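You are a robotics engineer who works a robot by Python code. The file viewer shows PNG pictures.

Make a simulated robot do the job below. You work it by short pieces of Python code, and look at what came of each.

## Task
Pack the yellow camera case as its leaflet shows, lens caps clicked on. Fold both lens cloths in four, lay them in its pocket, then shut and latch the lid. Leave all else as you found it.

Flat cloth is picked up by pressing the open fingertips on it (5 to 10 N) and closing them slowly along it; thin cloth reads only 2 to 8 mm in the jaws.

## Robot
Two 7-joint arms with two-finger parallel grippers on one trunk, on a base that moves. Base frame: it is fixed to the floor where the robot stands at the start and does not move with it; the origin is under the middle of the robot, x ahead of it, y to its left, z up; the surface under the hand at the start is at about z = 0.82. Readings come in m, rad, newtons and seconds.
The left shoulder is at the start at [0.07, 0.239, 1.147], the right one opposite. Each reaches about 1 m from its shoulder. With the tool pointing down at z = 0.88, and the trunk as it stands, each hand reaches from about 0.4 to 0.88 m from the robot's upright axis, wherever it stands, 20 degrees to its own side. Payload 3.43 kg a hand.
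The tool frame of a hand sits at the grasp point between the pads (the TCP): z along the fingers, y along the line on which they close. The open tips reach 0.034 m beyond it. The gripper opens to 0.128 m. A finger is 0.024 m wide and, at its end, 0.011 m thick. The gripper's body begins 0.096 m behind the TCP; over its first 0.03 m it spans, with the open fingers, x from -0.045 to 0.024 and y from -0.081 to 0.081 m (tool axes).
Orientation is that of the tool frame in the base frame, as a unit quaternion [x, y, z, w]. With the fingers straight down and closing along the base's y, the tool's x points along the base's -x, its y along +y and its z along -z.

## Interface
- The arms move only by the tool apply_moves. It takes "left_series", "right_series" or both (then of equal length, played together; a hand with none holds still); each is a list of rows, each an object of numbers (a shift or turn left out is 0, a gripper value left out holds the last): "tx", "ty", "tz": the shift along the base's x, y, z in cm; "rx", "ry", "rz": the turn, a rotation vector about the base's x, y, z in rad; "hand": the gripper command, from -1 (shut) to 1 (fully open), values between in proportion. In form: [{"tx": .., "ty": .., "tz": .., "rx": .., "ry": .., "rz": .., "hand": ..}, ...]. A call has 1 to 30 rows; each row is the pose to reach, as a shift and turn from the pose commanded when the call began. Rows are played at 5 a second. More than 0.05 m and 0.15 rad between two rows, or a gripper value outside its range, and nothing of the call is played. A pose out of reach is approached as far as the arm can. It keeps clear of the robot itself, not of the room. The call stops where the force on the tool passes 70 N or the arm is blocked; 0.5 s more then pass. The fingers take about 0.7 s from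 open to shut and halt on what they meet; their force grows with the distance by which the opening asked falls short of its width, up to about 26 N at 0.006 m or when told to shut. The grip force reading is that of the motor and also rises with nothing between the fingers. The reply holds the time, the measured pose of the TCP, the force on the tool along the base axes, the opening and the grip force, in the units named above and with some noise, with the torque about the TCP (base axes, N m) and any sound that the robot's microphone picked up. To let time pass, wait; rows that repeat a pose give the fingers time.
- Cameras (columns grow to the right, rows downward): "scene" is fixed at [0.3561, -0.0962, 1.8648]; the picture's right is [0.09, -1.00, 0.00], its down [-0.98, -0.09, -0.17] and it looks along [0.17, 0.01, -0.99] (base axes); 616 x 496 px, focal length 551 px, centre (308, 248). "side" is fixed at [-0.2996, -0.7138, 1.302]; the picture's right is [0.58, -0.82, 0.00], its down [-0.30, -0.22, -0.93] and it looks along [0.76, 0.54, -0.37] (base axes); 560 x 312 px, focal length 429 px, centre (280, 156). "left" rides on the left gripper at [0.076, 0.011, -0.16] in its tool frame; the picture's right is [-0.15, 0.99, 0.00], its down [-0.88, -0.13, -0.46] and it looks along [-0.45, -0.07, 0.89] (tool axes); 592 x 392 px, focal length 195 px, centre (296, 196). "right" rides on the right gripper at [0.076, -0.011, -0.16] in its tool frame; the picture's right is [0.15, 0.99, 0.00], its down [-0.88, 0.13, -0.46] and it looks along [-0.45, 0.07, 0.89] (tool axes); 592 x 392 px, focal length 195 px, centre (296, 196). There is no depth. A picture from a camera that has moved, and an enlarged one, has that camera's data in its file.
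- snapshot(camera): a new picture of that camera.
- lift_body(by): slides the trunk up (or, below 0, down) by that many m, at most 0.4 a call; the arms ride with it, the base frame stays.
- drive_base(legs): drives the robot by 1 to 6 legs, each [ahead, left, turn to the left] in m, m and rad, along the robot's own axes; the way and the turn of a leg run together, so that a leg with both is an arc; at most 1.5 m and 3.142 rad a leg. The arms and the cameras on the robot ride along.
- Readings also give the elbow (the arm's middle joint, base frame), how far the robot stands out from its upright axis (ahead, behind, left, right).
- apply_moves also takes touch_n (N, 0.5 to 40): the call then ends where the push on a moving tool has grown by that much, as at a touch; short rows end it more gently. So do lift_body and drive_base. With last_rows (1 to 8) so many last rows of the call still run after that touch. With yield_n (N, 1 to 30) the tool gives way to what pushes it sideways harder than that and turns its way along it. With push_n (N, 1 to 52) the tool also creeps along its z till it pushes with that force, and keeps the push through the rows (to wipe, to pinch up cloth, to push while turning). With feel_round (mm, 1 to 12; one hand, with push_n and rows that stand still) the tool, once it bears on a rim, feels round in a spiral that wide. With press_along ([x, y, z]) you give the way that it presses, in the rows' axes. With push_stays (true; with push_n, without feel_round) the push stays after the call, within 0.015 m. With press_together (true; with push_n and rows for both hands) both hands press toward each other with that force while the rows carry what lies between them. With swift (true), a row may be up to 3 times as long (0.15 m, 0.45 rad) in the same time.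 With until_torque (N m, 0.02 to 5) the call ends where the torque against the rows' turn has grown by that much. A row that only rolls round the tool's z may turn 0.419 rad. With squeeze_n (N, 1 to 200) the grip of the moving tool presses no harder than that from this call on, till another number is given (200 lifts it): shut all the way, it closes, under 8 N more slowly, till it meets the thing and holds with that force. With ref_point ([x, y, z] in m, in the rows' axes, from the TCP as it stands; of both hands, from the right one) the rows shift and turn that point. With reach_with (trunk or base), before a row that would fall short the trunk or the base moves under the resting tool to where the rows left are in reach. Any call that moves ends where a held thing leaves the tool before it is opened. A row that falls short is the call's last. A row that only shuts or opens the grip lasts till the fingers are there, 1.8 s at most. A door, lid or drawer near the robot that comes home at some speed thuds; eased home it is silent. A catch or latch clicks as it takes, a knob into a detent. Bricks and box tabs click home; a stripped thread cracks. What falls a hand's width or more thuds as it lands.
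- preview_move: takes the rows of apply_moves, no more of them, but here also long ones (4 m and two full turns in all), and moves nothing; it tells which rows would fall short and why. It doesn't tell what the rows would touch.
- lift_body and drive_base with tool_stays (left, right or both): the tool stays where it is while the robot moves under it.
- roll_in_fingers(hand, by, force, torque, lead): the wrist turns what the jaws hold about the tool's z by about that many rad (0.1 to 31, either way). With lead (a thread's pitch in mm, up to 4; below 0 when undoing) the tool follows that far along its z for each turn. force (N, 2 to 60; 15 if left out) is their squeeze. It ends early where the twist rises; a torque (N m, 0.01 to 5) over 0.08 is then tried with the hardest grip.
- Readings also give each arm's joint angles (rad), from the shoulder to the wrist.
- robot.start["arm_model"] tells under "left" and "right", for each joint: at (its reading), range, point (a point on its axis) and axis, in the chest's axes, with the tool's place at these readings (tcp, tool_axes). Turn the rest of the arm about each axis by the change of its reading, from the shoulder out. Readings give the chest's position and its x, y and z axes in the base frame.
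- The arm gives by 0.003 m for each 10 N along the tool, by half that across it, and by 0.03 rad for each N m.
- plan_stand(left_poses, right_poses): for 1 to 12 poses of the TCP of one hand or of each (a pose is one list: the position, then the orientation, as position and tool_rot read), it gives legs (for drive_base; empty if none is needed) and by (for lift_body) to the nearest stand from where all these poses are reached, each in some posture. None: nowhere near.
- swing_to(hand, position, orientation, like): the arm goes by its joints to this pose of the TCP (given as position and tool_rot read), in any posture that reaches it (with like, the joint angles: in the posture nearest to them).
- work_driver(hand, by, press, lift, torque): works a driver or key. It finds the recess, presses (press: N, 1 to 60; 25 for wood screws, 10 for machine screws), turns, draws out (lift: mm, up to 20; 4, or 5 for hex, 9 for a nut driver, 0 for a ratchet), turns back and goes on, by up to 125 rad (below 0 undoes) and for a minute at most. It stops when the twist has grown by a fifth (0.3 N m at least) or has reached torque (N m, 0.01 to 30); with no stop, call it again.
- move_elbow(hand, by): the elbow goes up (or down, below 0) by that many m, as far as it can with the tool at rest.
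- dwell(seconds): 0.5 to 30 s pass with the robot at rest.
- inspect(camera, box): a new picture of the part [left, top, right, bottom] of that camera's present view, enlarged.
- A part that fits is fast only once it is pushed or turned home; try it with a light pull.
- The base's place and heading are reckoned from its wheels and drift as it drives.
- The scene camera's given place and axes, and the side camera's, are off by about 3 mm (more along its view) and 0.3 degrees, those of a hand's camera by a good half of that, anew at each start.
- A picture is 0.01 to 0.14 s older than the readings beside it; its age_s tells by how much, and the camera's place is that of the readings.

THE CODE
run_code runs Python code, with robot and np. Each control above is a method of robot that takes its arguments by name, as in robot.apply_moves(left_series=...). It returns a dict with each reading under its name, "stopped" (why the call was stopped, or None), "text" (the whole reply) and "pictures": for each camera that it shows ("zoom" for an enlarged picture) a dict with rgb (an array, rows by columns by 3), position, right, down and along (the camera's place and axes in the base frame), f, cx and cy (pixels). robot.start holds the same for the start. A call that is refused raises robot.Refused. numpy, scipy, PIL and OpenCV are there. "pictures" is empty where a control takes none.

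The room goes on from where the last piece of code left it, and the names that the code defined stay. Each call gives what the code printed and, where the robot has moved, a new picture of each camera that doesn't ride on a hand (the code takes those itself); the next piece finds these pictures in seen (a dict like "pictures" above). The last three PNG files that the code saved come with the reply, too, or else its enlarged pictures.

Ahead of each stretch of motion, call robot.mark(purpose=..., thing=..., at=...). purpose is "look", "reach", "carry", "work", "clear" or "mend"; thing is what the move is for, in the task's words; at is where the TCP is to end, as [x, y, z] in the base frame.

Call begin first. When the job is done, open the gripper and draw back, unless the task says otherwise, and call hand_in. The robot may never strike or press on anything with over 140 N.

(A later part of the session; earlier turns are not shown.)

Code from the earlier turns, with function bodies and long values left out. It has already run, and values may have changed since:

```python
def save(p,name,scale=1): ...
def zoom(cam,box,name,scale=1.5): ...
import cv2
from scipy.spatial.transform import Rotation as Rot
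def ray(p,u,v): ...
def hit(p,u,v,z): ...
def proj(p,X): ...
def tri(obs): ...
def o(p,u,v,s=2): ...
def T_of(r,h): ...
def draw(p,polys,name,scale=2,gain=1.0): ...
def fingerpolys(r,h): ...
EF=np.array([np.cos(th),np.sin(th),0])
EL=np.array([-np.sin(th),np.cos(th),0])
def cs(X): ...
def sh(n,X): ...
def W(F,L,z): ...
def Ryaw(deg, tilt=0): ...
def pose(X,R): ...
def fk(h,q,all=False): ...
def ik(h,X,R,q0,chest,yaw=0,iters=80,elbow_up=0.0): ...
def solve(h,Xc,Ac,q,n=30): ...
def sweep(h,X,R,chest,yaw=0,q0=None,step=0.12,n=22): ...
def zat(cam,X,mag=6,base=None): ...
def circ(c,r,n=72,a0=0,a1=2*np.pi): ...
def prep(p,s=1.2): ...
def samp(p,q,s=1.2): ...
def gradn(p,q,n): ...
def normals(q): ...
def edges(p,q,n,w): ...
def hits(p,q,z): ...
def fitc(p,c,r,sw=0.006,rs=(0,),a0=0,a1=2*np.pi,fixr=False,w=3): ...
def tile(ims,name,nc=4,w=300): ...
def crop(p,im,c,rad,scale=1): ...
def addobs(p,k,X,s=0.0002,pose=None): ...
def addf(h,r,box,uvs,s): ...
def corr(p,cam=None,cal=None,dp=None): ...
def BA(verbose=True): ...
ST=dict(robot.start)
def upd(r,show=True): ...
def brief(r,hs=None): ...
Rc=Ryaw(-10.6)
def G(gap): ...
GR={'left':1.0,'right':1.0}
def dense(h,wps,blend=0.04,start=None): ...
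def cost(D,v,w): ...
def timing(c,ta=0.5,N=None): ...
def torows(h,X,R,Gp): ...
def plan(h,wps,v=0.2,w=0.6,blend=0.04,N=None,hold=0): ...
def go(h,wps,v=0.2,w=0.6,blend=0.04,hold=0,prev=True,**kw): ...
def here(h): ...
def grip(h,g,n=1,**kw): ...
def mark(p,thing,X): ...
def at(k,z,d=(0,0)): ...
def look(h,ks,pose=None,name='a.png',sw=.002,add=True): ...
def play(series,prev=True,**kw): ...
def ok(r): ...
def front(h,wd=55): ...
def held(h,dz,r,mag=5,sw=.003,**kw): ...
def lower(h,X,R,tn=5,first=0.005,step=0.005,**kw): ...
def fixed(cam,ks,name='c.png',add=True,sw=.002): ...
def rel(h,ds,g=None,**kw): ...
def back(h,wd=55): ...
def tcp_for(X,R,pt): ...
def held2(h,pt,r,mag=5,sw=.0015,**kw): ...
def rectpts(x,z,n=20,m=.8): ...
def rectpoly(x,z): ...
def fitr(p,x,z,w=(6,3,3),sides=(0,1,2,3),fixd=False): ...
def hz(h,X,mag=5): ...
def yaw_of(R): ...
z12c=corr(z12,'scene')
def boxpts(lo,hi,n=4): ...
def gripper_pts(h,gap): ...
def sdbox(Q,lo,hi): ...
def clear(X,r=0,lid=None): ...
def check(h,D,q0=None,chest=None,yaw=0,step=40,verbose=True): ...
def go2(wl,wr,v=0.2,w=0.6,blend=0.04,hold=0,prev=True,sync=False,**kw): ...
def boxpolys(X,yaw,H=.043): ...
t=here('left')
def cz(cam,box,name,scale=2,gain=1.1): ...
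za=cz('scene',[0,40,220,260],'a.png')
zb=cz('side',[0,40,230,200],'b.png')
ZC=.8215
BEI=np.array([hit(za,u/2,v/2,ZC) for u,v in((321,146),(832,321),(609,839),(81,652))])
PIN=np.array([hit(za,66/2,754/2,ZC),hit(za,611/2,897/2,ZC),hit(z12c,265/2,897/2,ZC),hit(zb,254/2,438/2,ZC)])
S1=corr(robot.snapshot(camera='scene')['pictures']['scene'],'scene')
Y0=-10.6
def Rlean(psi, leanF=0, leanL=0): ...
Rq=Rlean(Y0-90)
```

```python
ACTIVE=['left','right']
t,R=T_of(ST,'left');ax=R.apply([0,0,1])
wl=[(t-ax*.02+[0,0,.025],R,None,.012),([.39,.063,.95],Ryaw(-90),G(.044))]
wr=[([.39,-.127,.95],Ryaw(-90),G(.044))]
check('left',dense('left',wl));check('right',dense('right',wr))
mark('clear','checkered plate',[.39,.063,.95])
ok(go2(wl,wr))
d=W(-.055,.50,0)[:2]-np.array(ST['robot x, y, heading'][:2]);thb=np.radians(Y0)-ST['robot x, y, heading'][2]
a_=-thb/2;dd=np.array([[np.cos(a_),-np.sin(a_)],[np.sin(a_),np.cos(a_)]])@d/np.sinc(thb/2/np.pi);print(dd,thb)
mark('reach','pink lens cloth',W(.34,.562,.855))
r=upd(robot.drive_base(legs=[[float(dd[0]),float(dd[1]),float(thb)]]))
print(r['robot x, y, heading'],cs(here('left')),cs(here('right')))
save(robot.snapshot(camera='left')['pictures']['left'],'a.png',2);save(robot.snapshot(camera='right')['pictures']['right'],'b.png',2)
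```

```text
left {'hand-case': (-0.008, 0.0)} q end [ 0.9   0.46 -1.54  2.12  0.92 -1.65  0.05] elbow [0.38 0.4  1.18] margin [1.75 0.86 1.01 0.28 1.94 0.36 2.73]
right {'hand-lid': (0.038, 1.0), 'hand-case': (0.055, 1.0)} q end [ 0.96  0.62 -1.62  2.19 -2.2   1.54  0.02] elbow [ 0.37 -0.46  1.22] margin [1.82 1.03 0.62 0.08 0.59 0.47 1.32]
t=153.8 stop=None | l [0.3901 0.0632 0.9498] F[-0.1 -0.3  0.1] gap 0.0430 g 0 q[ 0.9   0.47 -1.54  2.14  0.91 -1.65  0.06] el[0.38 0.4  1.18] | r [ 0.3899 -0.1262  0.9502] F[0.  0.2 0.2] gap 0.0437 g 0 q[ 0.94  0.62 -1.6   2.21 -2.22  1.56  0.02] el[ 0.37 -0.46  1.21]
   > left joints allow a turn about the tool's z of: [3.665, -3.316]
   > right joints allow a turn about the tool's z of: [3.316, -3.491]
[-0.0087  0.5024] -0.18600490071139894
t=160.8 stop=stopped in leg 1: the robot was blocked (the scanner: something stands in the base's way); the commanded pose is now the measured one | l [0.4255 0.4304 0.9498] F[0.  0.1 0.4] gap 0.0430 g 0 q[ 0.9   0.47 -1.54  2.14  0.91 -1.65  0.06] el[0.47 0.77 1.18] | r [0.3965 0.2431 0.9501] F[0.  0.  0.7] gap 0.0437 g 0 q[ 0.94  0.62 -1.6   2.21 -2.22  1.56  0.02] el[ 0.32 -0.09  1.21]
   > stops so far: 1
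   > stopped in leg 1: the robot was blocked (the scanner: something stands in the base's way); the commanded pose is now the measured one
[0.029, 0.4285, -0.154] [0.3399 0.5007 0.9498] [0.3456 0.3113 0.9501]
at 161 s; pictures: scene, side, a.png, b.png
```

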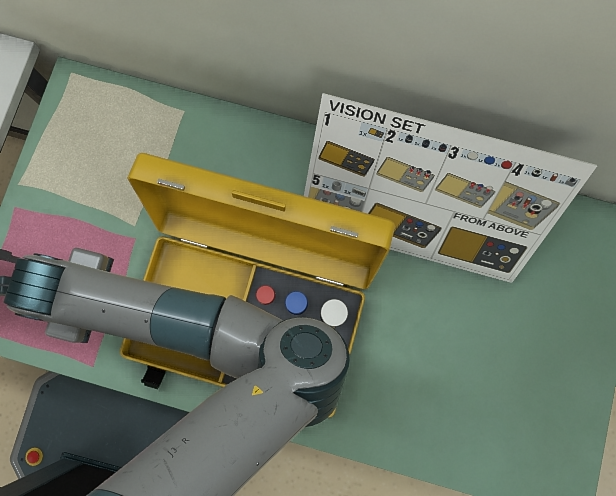

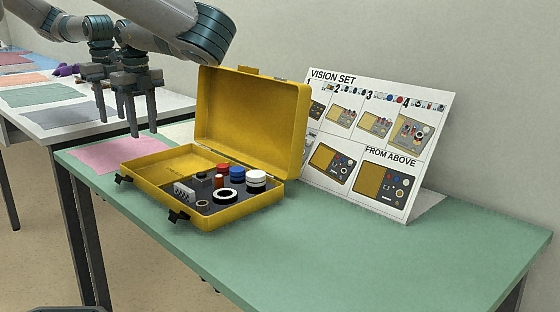

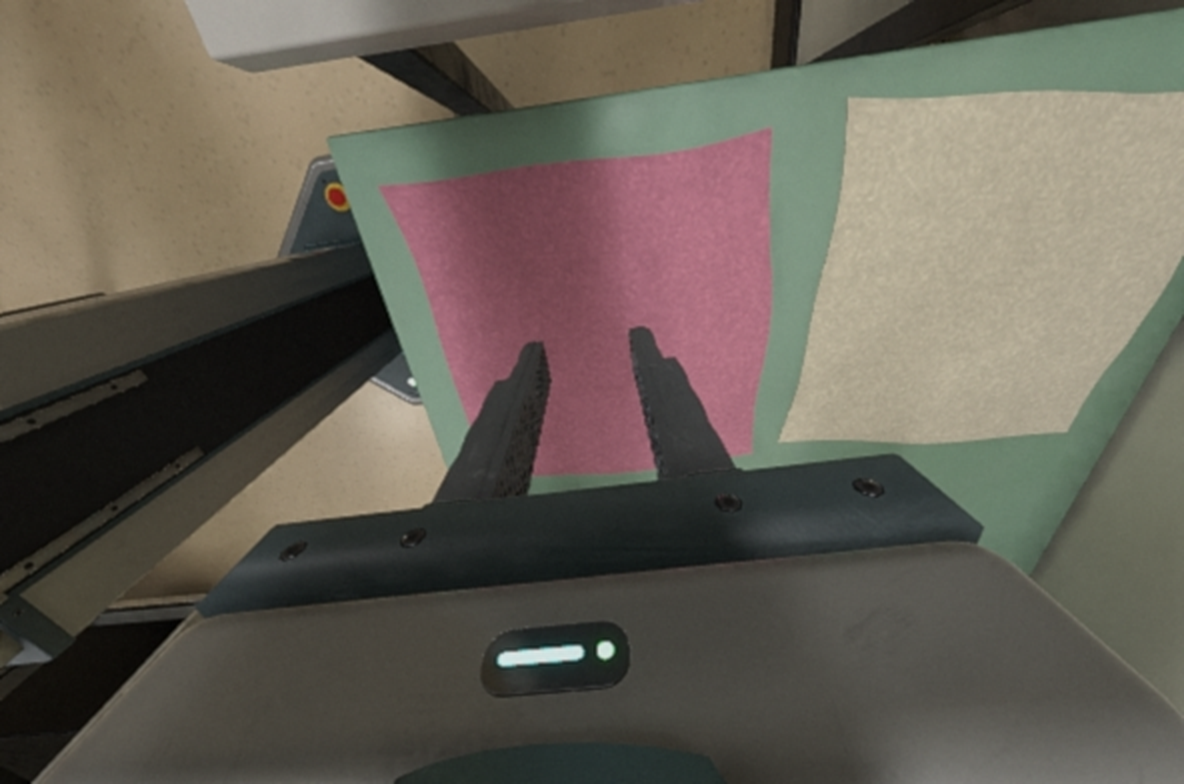

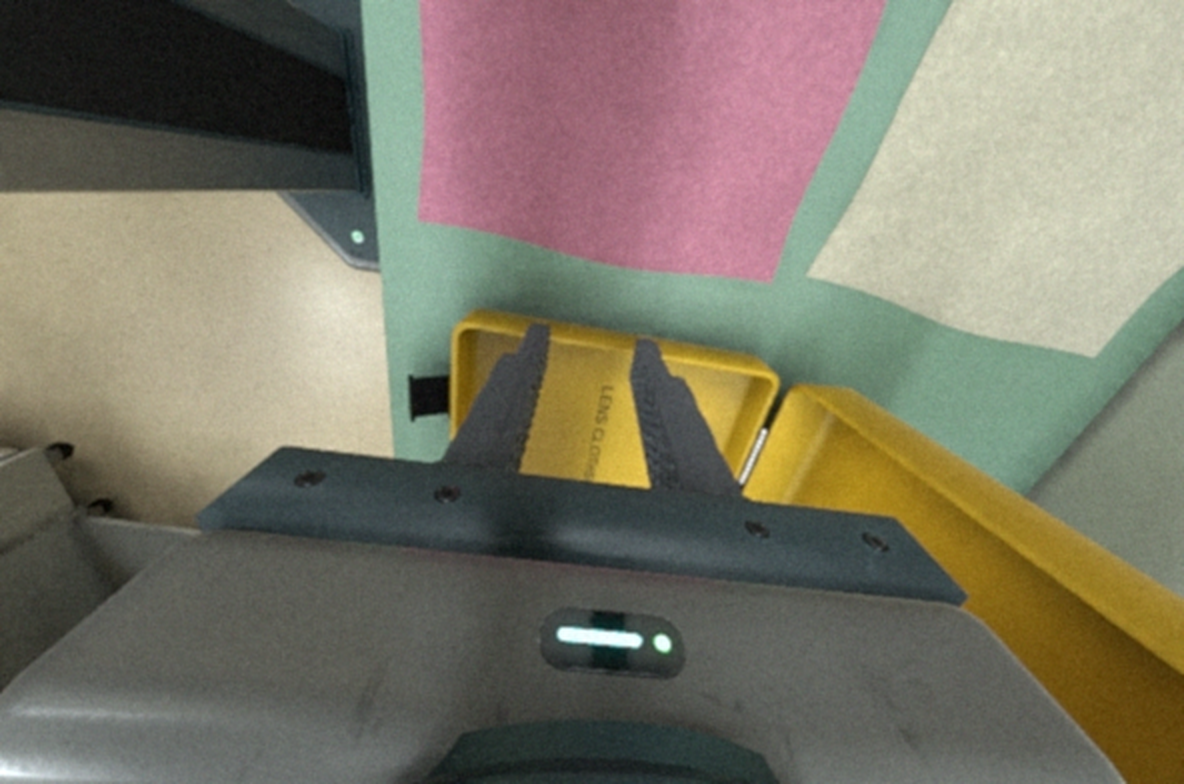

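```python
print(ST['text'])
def corner(p,X,rad=40):
    # corner of a cloth: meet of the two fitted edge lines near X
    u,v=proj(p,X);g=prep(p,1.0);rgb=np.asarray(p['rgb']).astype(float)
    m=((rgb[...,0]-rgb[...,1])/(rgb.sum(-1)+1)>-0.035).astype('uint8');m=cv2.medianBlur(m*255,5)
    cn=max(cv2.findContours(m,cv2.RETR_EXTERNAL,cv2.CHAIN_APPROX_NONE)[0],key=lambda c:-np.linalg.norm(c[:,0]-[u,v],axis=1).min() if len(c)>150 else -1e9)[:,0].astype(float)+.5
    k=15;a=np.roll(cn,k,0)-cn;b=np.roll(cn,-k,0)-cn;cs_=(a*b).sum(1)/np.linalg.norm(a,axis=1)/np.linalg.norm(b,axis=1)
    cs_[np.linalg.norm(cn-[u,v],axis=1)>rad*3]=-2;i=cs_.argmax()
    return cn[i]
REG={}
ims=[]
for h,items in(('left',[('pBL',PIN[0]),('pBR',PIN[1]),('pFL',PIN[3]),('bFL',BEI[3]),('bFR',BEI[2]),('bBR',BEI[1])]),('right',[('pBR',PIN[1]),('pFR',PIN[2]),('bFR',BEI[2]),('bBR',BEI[1])])):
    for nm,X in items:
        z=hz(h,X,6);uv=corner(z,X);Y=hit(z,*uv,ZC);REG[h,nm]=(X,Y,z,uv);print(h,nm,np.round(cs(Y-X)*1000,1))
        ims.append(draw(z,[X,Y],None,1,1.2))
tile(ims,'a.png',4,400)
```

```text
time: 160.8
left_position: [0.4255, 0.4304, 0.9498]
left_tool_rot: [0.76, 0.649, -0.003, 0.001]
left_ft_force: [0.0, 0.1, 0.4]
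left_torque: [-0.02, 0.02, 0.0]
left_finger_gap: 0.043
left_finger_force: 0.0
left_joint angles: [0.897, 0.466, -1.539, 2.136, 0.913, -1.648, 0.056]
left_elbow: [0.468, 0.768, 1.179]
right_position: [0.3965, 0.2431, 0.9501]
right_tool_rot: [0.759, 0.651, 0.001, 0.0]
right_ft_force: [0.0, 0.0, 0.7]
right_torque: [0.01, -0.01, 0.01]
right_finger_gap: 0.0437
right_finger_force: 0.1
right_joint angles: [0.942, 0.625, -1.595, 2.206, -2.218, 1.56, 0.023]
right_elbow: [0.322, -0.086, 1.21]
trunk travel left (down, up): [-0.907, 0.033]
robot x, y, heading: [0.029, 0.4285, -0.154]
stands out: [0.47, 0.3, 0.47, 0.53]
chest position: [0.0352, 0.4262, 1.4261]
chest axes: [[0.9884, -0.1519, -0.0035], [0.1519, 0.9884, 0.0003], [0.0034, -0.0008, 1.0]]
stops so far: 1
stopped in leg 1: the robot was blocked (the scanner: something stands in the base's way); the commanded pose is now the measured one
left pBL [ 0.8  4.  -0. ]
left pBR [ -7.9 -11.5  -0. ]
left pFL [1.4 8.  0. ]
left bFL [-0.7  3.6 -0. ]
left bFR [ 0.3  4.9 -0. ]
left bBR [-1.2  6.  -0. ]
right pBR [5.8 6.6 0. ]
right pFR [2.9 5.8 0. ]
right bFR [ 4.2  7.6 -0. ]
right bBR [ 6.   8.6 -0. ]
at 161 s; pictures: a.png
```

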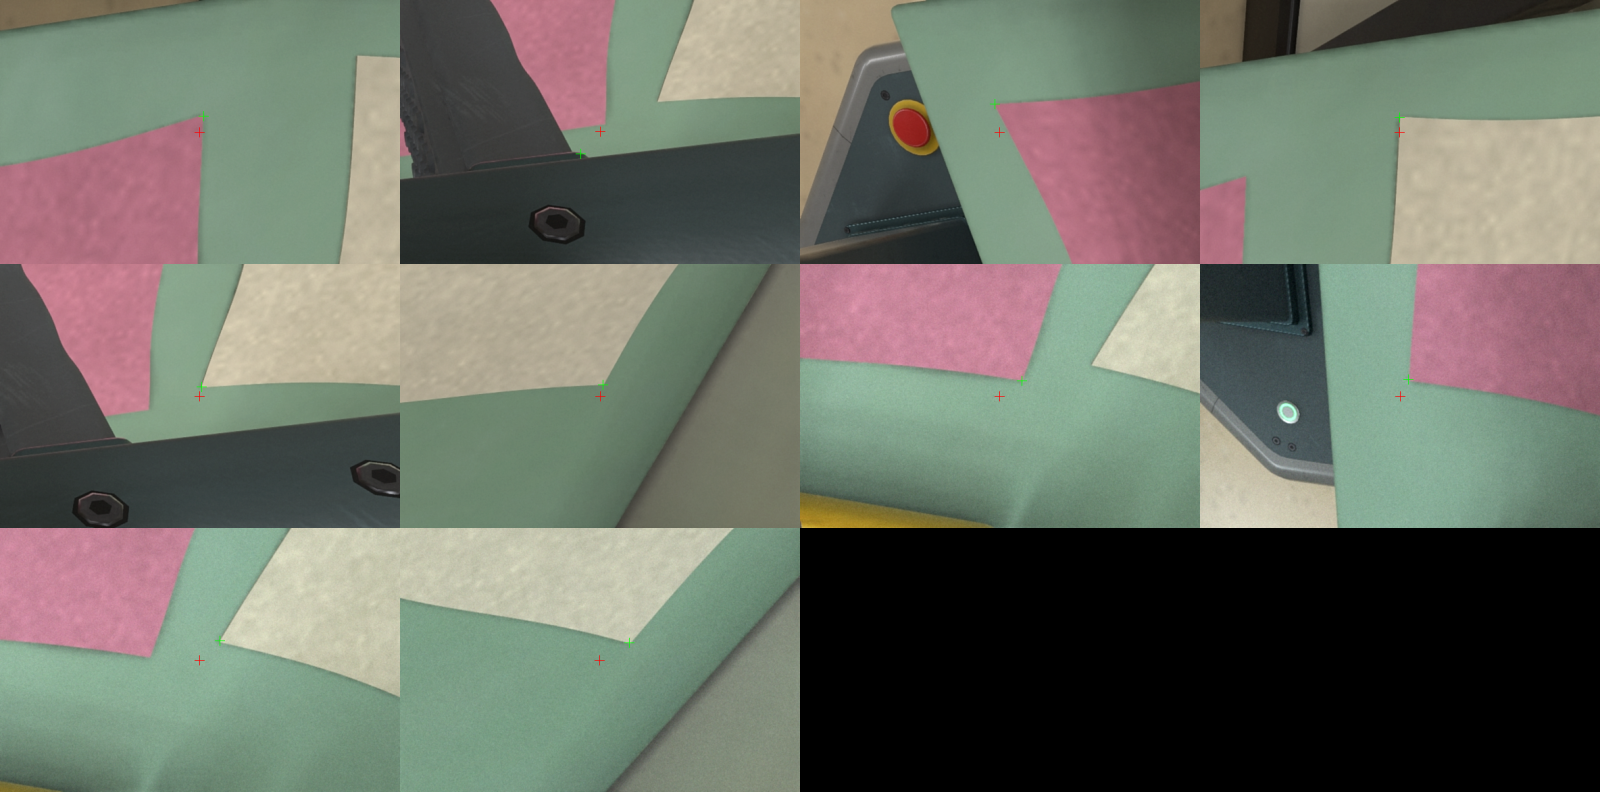

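```python
OFF={'left':W(.0005,.0045,0),'right':W(.003,.006,0)}
def midline(C,half):
    a=(C[0]+C[3])/2;b=(C[1]+C[2])/2;c=(a+b)/2;u=(a-b)/np.linalg.norm(a-b)
    return c+u*half,c-u*half,np.degrees(np.arctan2(u[1],u[0]))-180
pl,pr,psi=midline(PIN,.094);print(cs(pl),cs(pr),psi)
Rq=Ryaw(psi)
Xl=pl+OFF['left'];Xr=pr+OFF['right'];Xl[2]=Xr[2]=.860
wl=[(Xl+[0,0,.04],Rq,G(.044),.03),(Xl,Rq)];wr=[(Xr+[0,0,.04],Rq,G(.044),.03),(Xr,Rq)]
mark('reach','pink lens cloth',Xl)
ok(go2(wl,wr,v=.15))
def pinch(hs,g0,n=8,force=7,pre=5):
    gs=[G(g0)]*pre+[G(g) for g in np.linspace(g0,0,n+1)[1:]]+[-1.0]
    r=upd(robot.apply_moves(**{h+'_series':[dict(hand=float(g)) for g in gs] for h in hs},push_n=force))
    for h in hs: GR[h]=-1.0
    return r
mark('work','pink lens cloth',Xl-[0,0,.005])
r=pinch(['left','right'],.044)
def shots(X,mag=2.5,gain=1.2):
    z=corr(zat('side',X,mag*1.6));draw(z,[],'c.png',2,gain)
    for h,nm in(('left','a.png'),('right','b.png')):
        b=robot.snapshot(camera=h)['pictures'][h];z=robot.inspect(camera=h,box=[116,20,476,258])['pictures']['zoom'];draw(z,[],nm,1.6,gain)
shots(PIN.mean(0))
```

```text
[0.3382 0.5608 0.8215] [0.3414 0.3729 0.8215] -99.52671334168888
t=163.5 stop=None | l [0.4362 0.494  0.8602] F[0.5 0.  0.6] gap 0.0430 g 0 q[ 0.79  0.6  -1.6   2.02  0.78 -1.44 -0.11] el[0.43 0.83 1.16] | r [0.4078 0.3101 0.8603] F[-0.2  0.9  0.2] gap 0.0437 g 0 q[ 0.83  0.44 -1.65  1.94 -2.35  1.47  0.01] el[ 0.33 -0.02  1.15]
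   > left joints allow a turn about the tool's z of: [3.491, -4.363]
   > right joints allow a turn about the tool's z of: [3.665, -3.665]
   > stops so far: 1
t=171.4 stop=None | l [0.4367 0.4928 0.8547] F[ 0.4 -1.   7.4] gap 0.0021 g 26 q[ 0.78  0.6  -1.6   2.    0.77 -1.43 -0.12] el[0.43 0.82 1.16] | r [0.4079 0.3109 0.8564] F[0.8 0.1 7.2] gap 0.0030 g 3 q[ 0.83  0.43 -1.65  1.93 -2.36  1.47  0.02] el[ 0.33 -0.01  1.15]
   > left_mean force: [0.45, -0.5, 6.52]
   > right_mean force: [0.35, 0.26, 6.83]
   > left joints allow a turn about the tool's z of: [3.491, -4.363]
   > right joints allow a turn about the tool's z of: [3.665, -3.665]
   > stops so far: 1
at 171 s; pictures: scene, side, c.png, a.png, b.png
```

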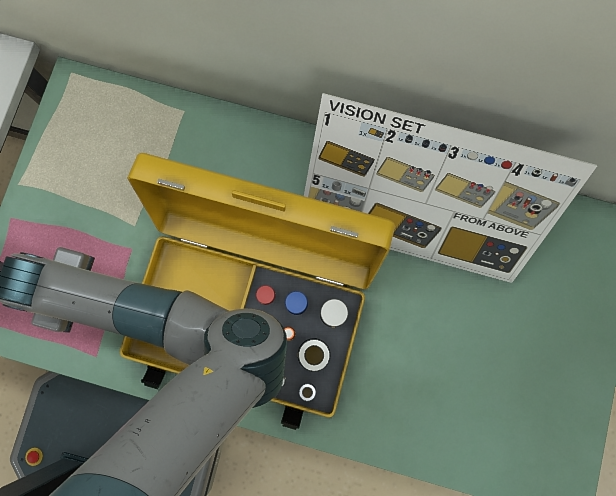

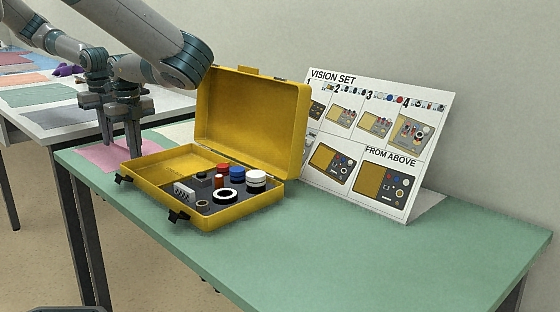

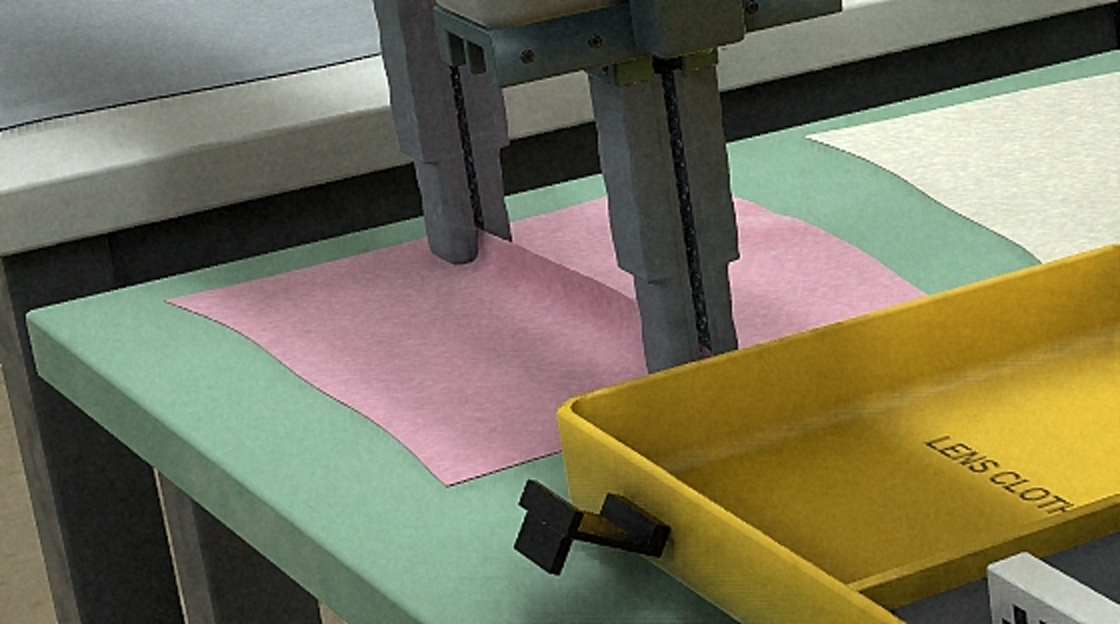

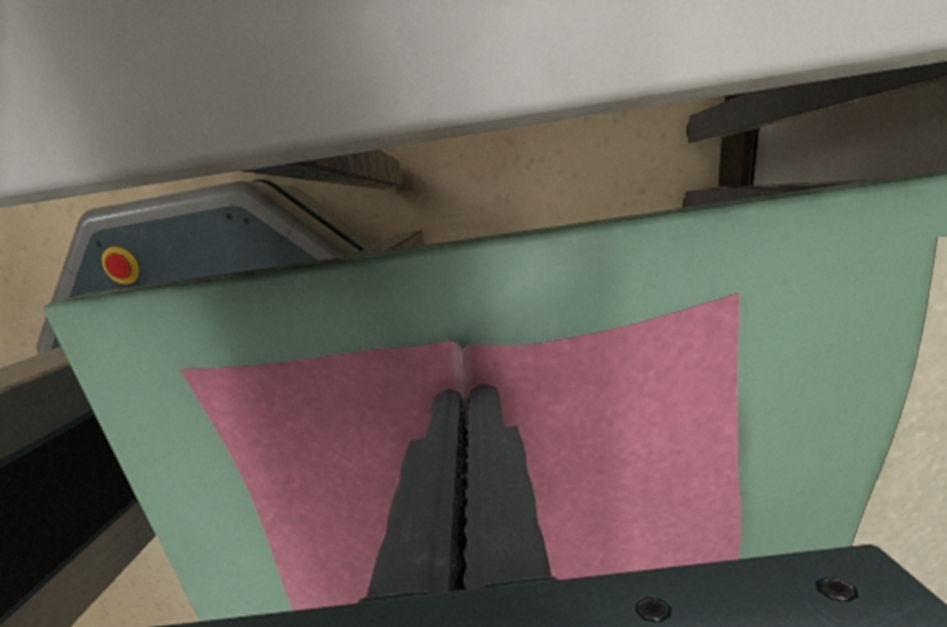

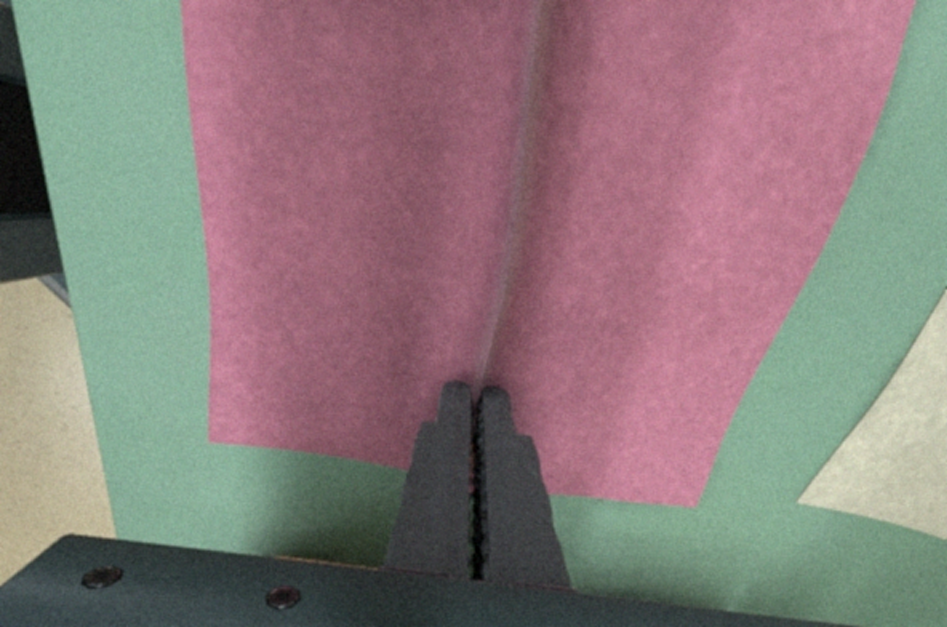

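```python
r=upd(robot.dwell(seconds=.5))
assert ST['right_finger_force']>15 and ST['left_finger_force']>15
tl0,tr0=here('left'),here('right');d=W(-.03,0,0)
mark('work','pink lens cloth',tl0+d+[0,0,.115])
ok(go2([(tl0+[0,0,.03],None,None,.03),(tl0+d+[0,0,.117],)],[(tr0+[0,0,.03],None,None,.03),(tr0+d+[0,0,.116],)],v=.10,sync=True))
shots(PIN.mean(0)+[0,0,.06],2)
```

```text
t=171.9 stop=None | l [0.4367 0.4928 0.8547] F[ 0.3 -1.   7.7] gap 0.0021 g 26 q[ 0.78  0.6  -1.6   2.    0.77 -1.43 -0.12] el[0.43 0.82 1.16] | r [0.4079 0.3109 0.8564] F[0.7 0.1 7.3] gap 0.0030 g 3 q[ 0.83  0.43 -1.65  1.93 -2.36  1.47  0.02] el[ 0.33 -0.01  1.15]
   > left_mean force: [0.27, -0.96, 7.87]
   > right_mean force: [0.65, 0.24, 7.2]
   > stops so far: 1
Traceback (most recent call last):
  File "code57", line 3, in <module>
    assert ST['right_finger_force']>15 and ST['left_finger_force']>15
           ^^^^^^^^^^^^^^^^^^^^^^^^^^^^^^^^^^^^^^^^^^^^^^^^^^^^^^^^^^
AssertionError
at 172 s; pictures: scene, side
```

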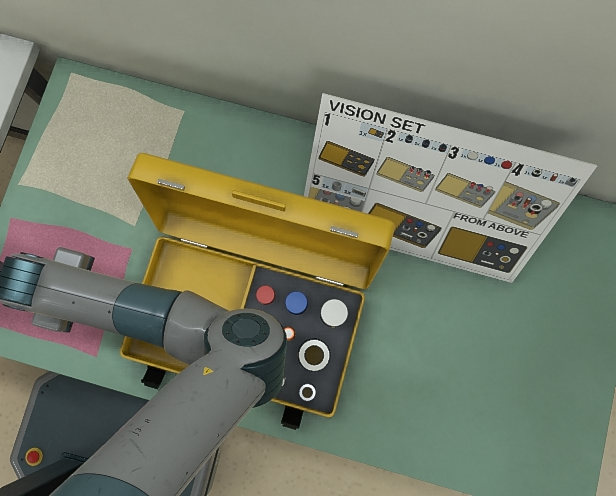

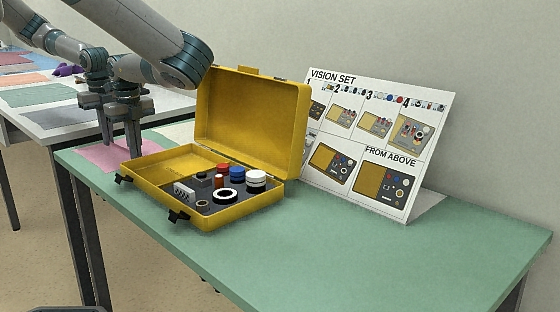

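```python
rows=[dict(tz=.2,hand=-1.),dict(tz=.3,hand=-1.),dict(tz=.3,hand=-1.)]
r=upd(robot.apply_moves(left_series=rows,right_series=rows))
```

```text
t=173.6 stop=None | l [0.4366 0.4929 0.8553] F[-0.1 -0.8  1.2] gap 0.0018 g 26 q[ 0.78  0.6  -1.6   2.    0.78 -1.43 -0.11] el[0.43 0.82 1.16] | r [0.4077 0.3101 0.8574] F[0.  0.6 0.2] gap 0.0021 g 26 q[ 0.83  0.44 -1.65  1.94 -2.35  1.47  0.02] el[ 0.33 -0.01  1.15]
   > left joints allow a turn about the tool's z of: [3.491, -4.363]
   > right joints allow a turn about the tool's z of: [3.665, -3.665]
   > stops so far: 1
at 174 s; pictures: scene, side
```

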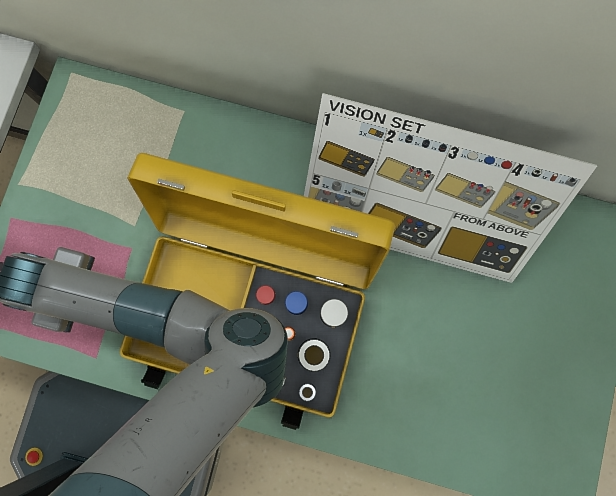

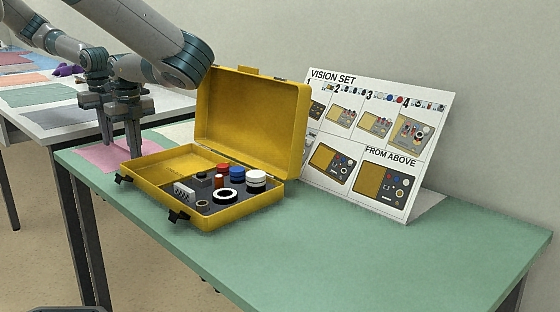

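```python
tl0,tr0=here('left'),here('right');d=W(-.03,0,0)
mark('work','pink lens cloth',tl0+d+[0,0,.115])
ok(go2([(tl0+[0,0,.03],None,None,.03),(tl0+d+[0,0,.115],)],[(tr0+[0,0,.03],None,None,.03),(tr0+d+[0,0,.115],)],v=.10,sync=True))
shots(PIN.mean(0)+[0,0,.06],2)
```

```text
t=175.9 stop=None | l [0.4071 0.4988 0.9703] F[-0.1 -1.5  0.6] gap 0.0018 g 26 q[ 0.88  0.63 -1.52  2.31  0.91 -1.66  0.05] el[0.45 0.83 1.2 ] | r [0.3787 0.3148 0.9718] F[0.5 1.  0.1] gap 0.0021 g 26 q[ 0.92  0.44 -1.57  2.23 -2.21  1.7   0.19] el[ 0.36 -0.02  1.18]
   > left joints allow a turn about the tool's z of: [3.665, -3.142]
   > right joints allow a turn about the tool's z of: [2.967, -3.84]
   > stops so far: 1
at 177 s; pictures: scene, side, c.png, a.png, b.png
```

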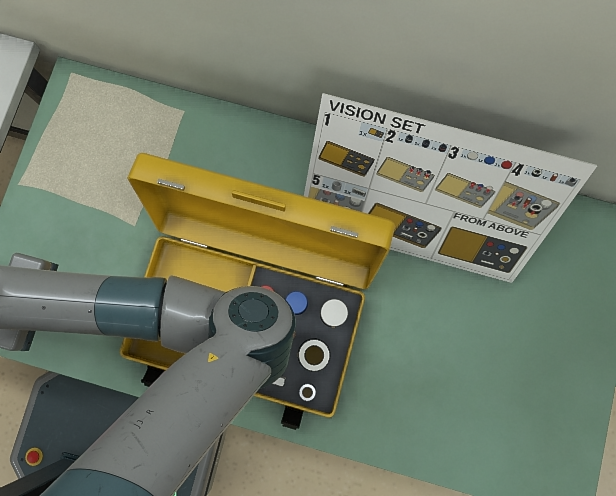

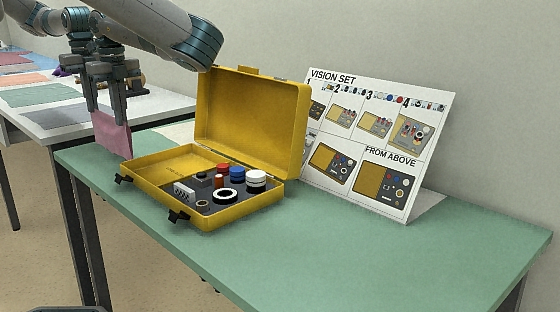

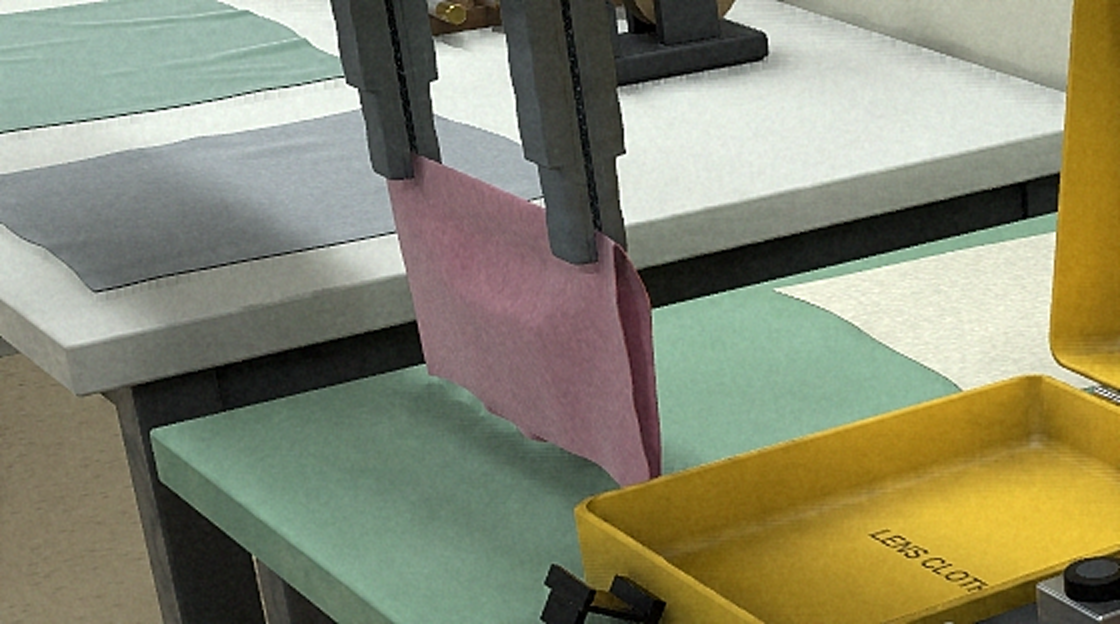

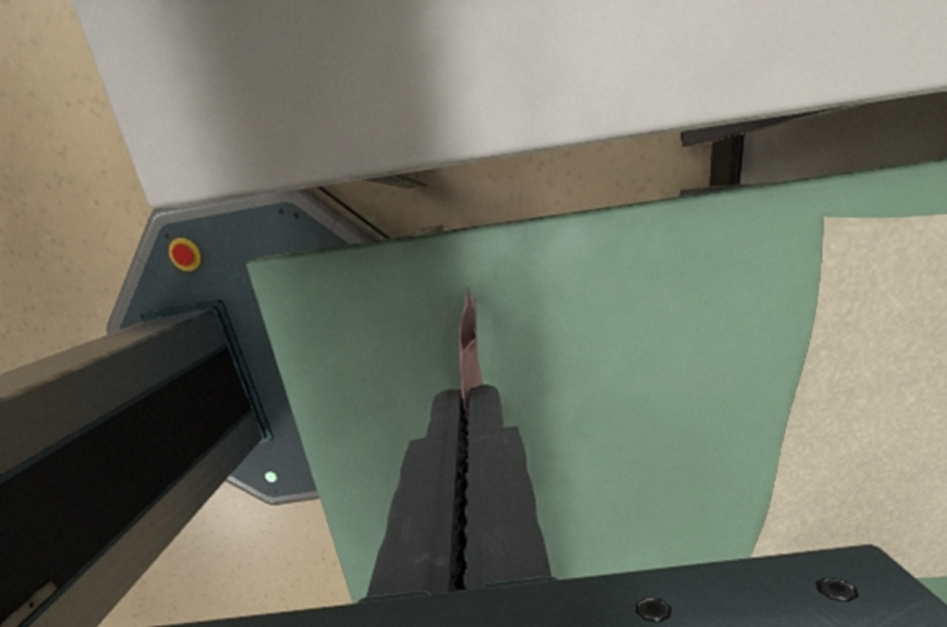

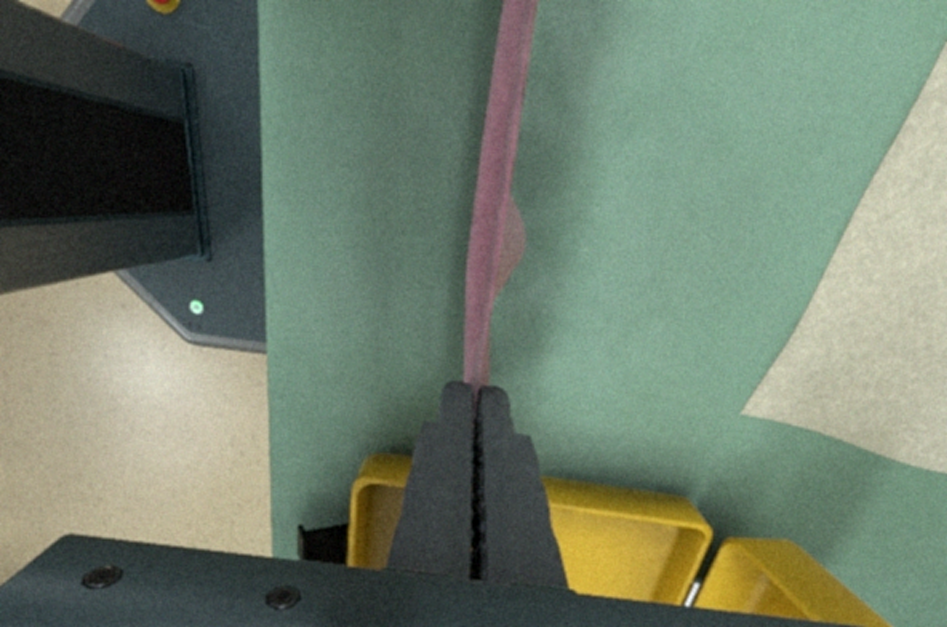

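```python
tl1,tr1=here('left'),here('right')
def layw(t,z0,sg=1,run=.125):
    dz=z0+.006-t[2]
    return [(t+W(sg*.02,0,-.013),None,None,.01),(t+W(sg*run,0,dz),)]
wl=layw(tl1,tl0[2]);wr=layw(tr1,tr0[2])
yb=ST['robot x, y, heading'][2]
check('right',dense('right',wr+[(wr[-1][0]+W(.03,0,.02),)]),yaw=yb)
mark('work','pink lens cloth',wl[-1][0])
ok(go2(wl,wr,v=.08,sync=True))
shots(W(.38,.467,.83),2.5)
```

```text
right {'hand-lid': (0.042, 3.0), 'arm-lid': (0.038, 3.0)} q end [ 0.95  0.4  -1.55  1.66 -2.16  1.41 -0.25] elbow [ 0.37 -0.    1.19] margin [2.02 0.8  0.99 0.29 0.64 0.31 2.75]
t=180.4 stop=None | l [0.5301 0.4759 0.8614] F[-0.4 -0.6  1. ] gap 0.0021 g 26 q[ 0.88  0.54 -1.54  1.78  0.92 -1.39 -0.3 ] el[0.46 0.8  1.18] | r [0.5007 0.2927 0.8636] F[0.1 1.1 0.6] gap 0.0021 g 26 q[ 0.91  0.41 -1.58  1.72 -2.22  1.41 -0.18] el[ 0.36 -0.01  1.18]
   > left joints allow a turn about the tool's z of: [3.142, -4.363]
   > right joints allow a turn about the tool's z of: [3.84, -3.142]
   > stops so far: 1
at 180 s; pictures: scene, side, c.png, a.png, b.png
```

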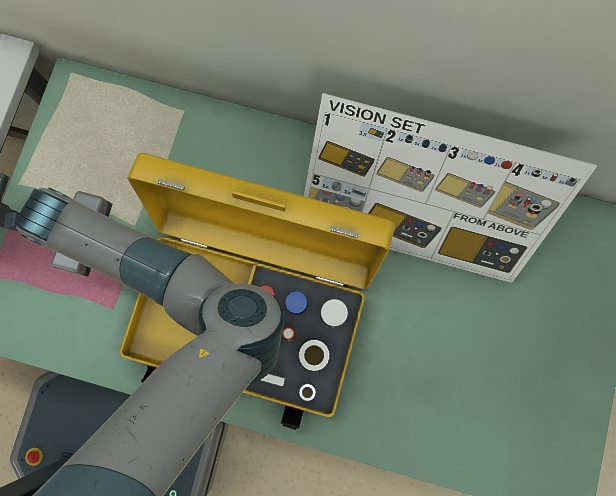

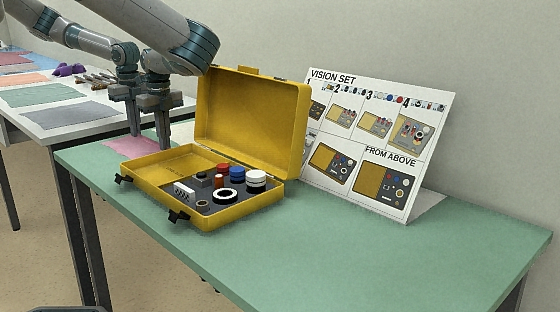

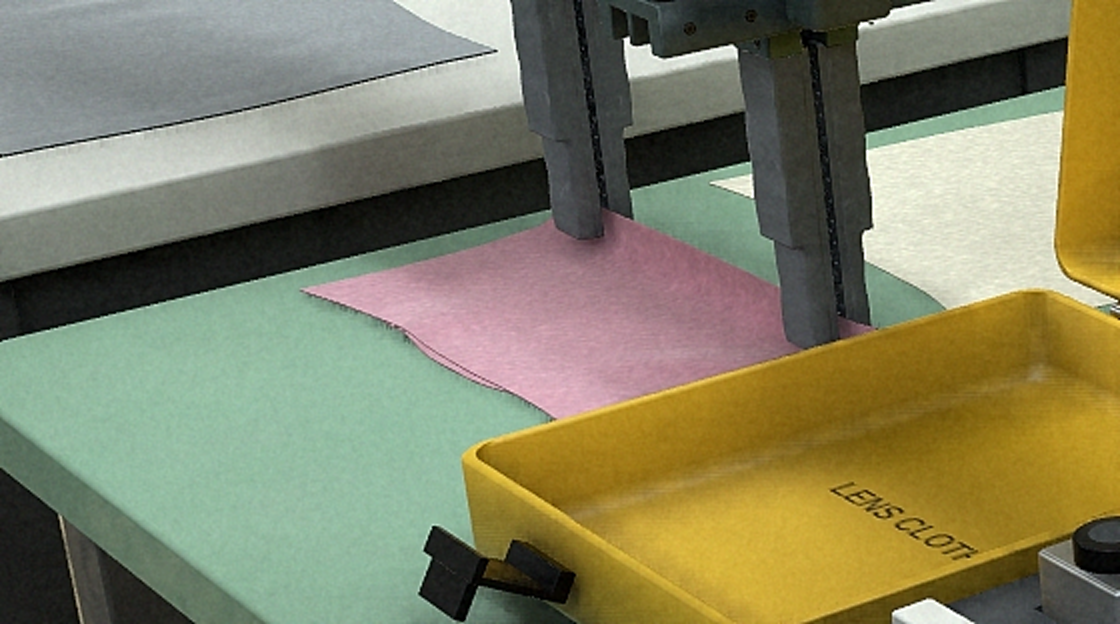

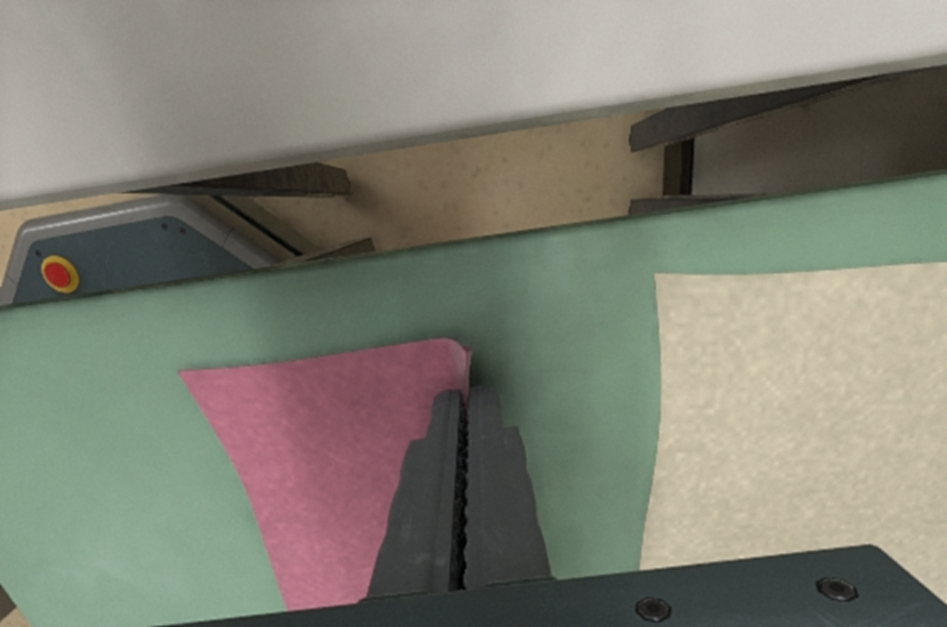

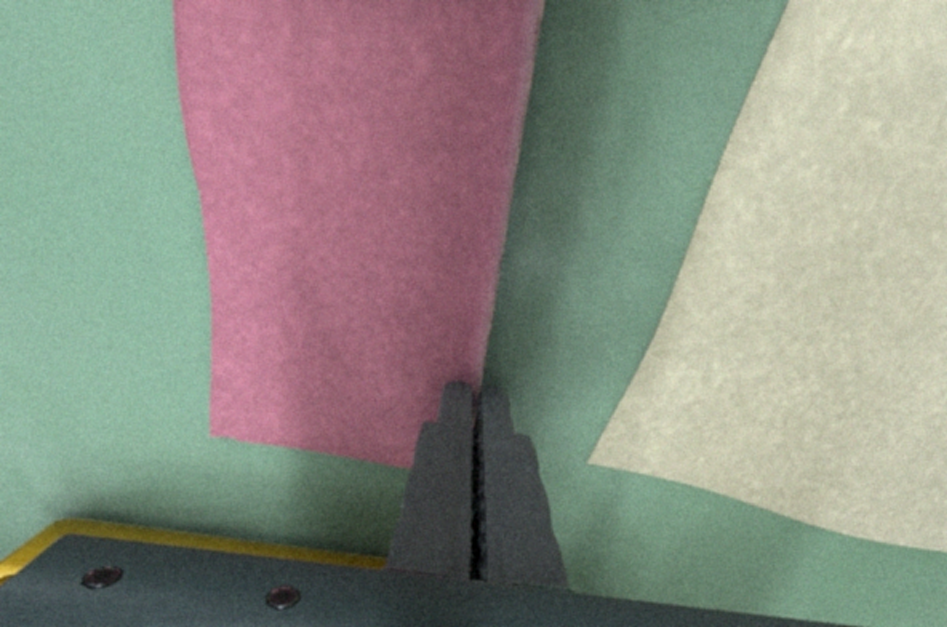

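```python
tl2,tr2=here('left'),here('right')
mark('clear','pink lens cloth',tr2+[0,0,.05])
ok(go2([(tl2+W(.008,0,.002),None,G(.03)),(tl2+W(.012,0,.03),None,G(.044))],[(tr2+W(.008,0,.002),None,G(.03)),(tr2+W(.012,0,.03),None,G(.044))],v=.06,blend=.008,sync=True))
shots(W(.38,.467,.83),2.5)
```

```text
t=182.1 stop=None | l [0.5418 0.4739 0.8917] F[-0.5 -0.1  0. ] gap 0.0430 g 0 q[ 0.92  0.55 -1.51  1.81  0.96 -1.43 -0.3 ] el[0.47 0.8  1.2 ] | r [0.5134 0.2903 0.8939] F[0.8 0.6 0.1] gap 0.0430 g 0 q[ 0.95  0.41 -1.55  1.75 -2.18  1.45 -0.19] el[ 0.37 -0.01  1.19]
   > left joints allow a turn about the tool's z of: [3.142, -4.363]
   > right joints allow a turn about the tool's z of: [3.84, -3.142]
   > stops so far: 1
at 182 s; pictures: scene, side, c.png, a.png, b.png
```

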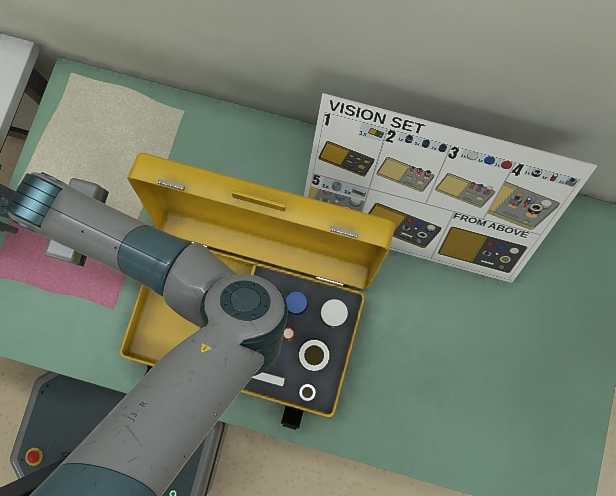

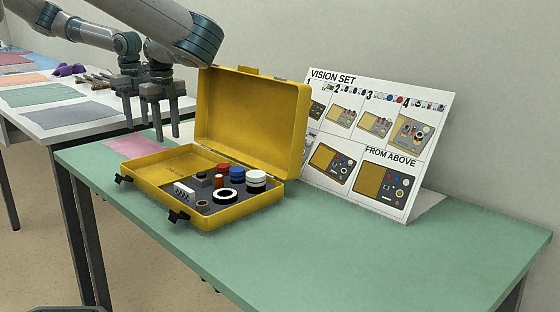

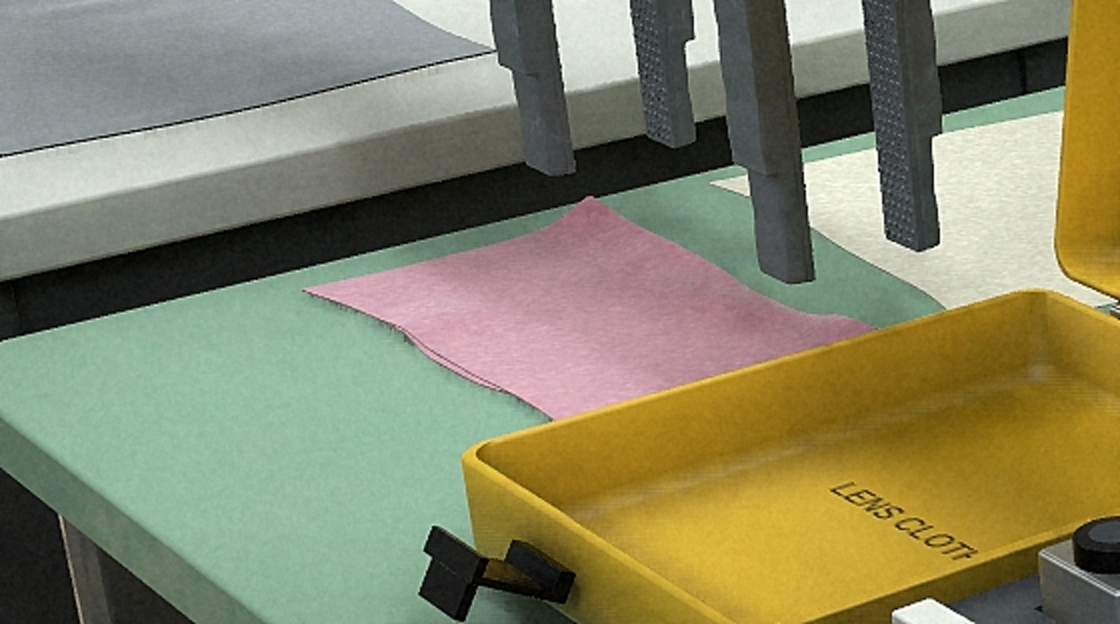

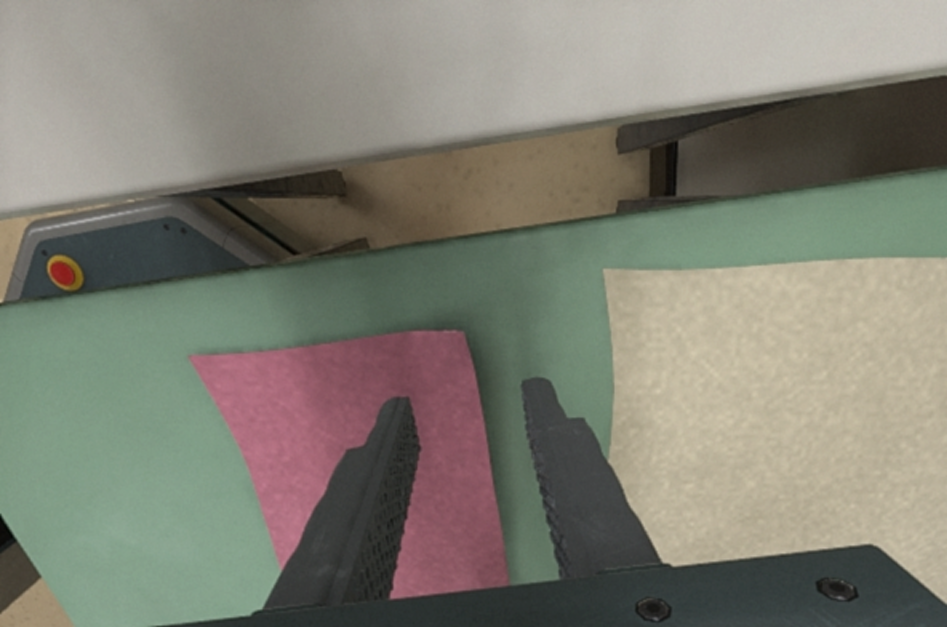

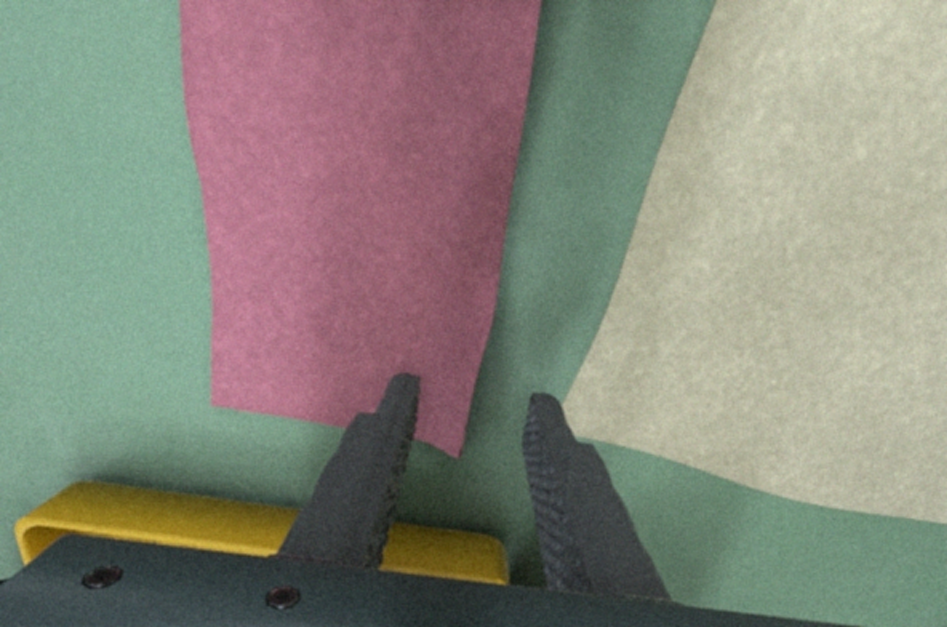

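```python
z1_=corr(zat('side',W(.42,.47,.83),7));draw(z1_,[],'c.png',2,1.2)
zl_=hz('left',W(.38,.57,.825),3);draw(zl_,[],'a.png',2,1.3)
zr_=hz('right',W(.38,.37,.825),3);draw(zr_,[],'b.png',2,1.3);
```

```text
at 182 s; pictures: c.png, a.png, b.png
```

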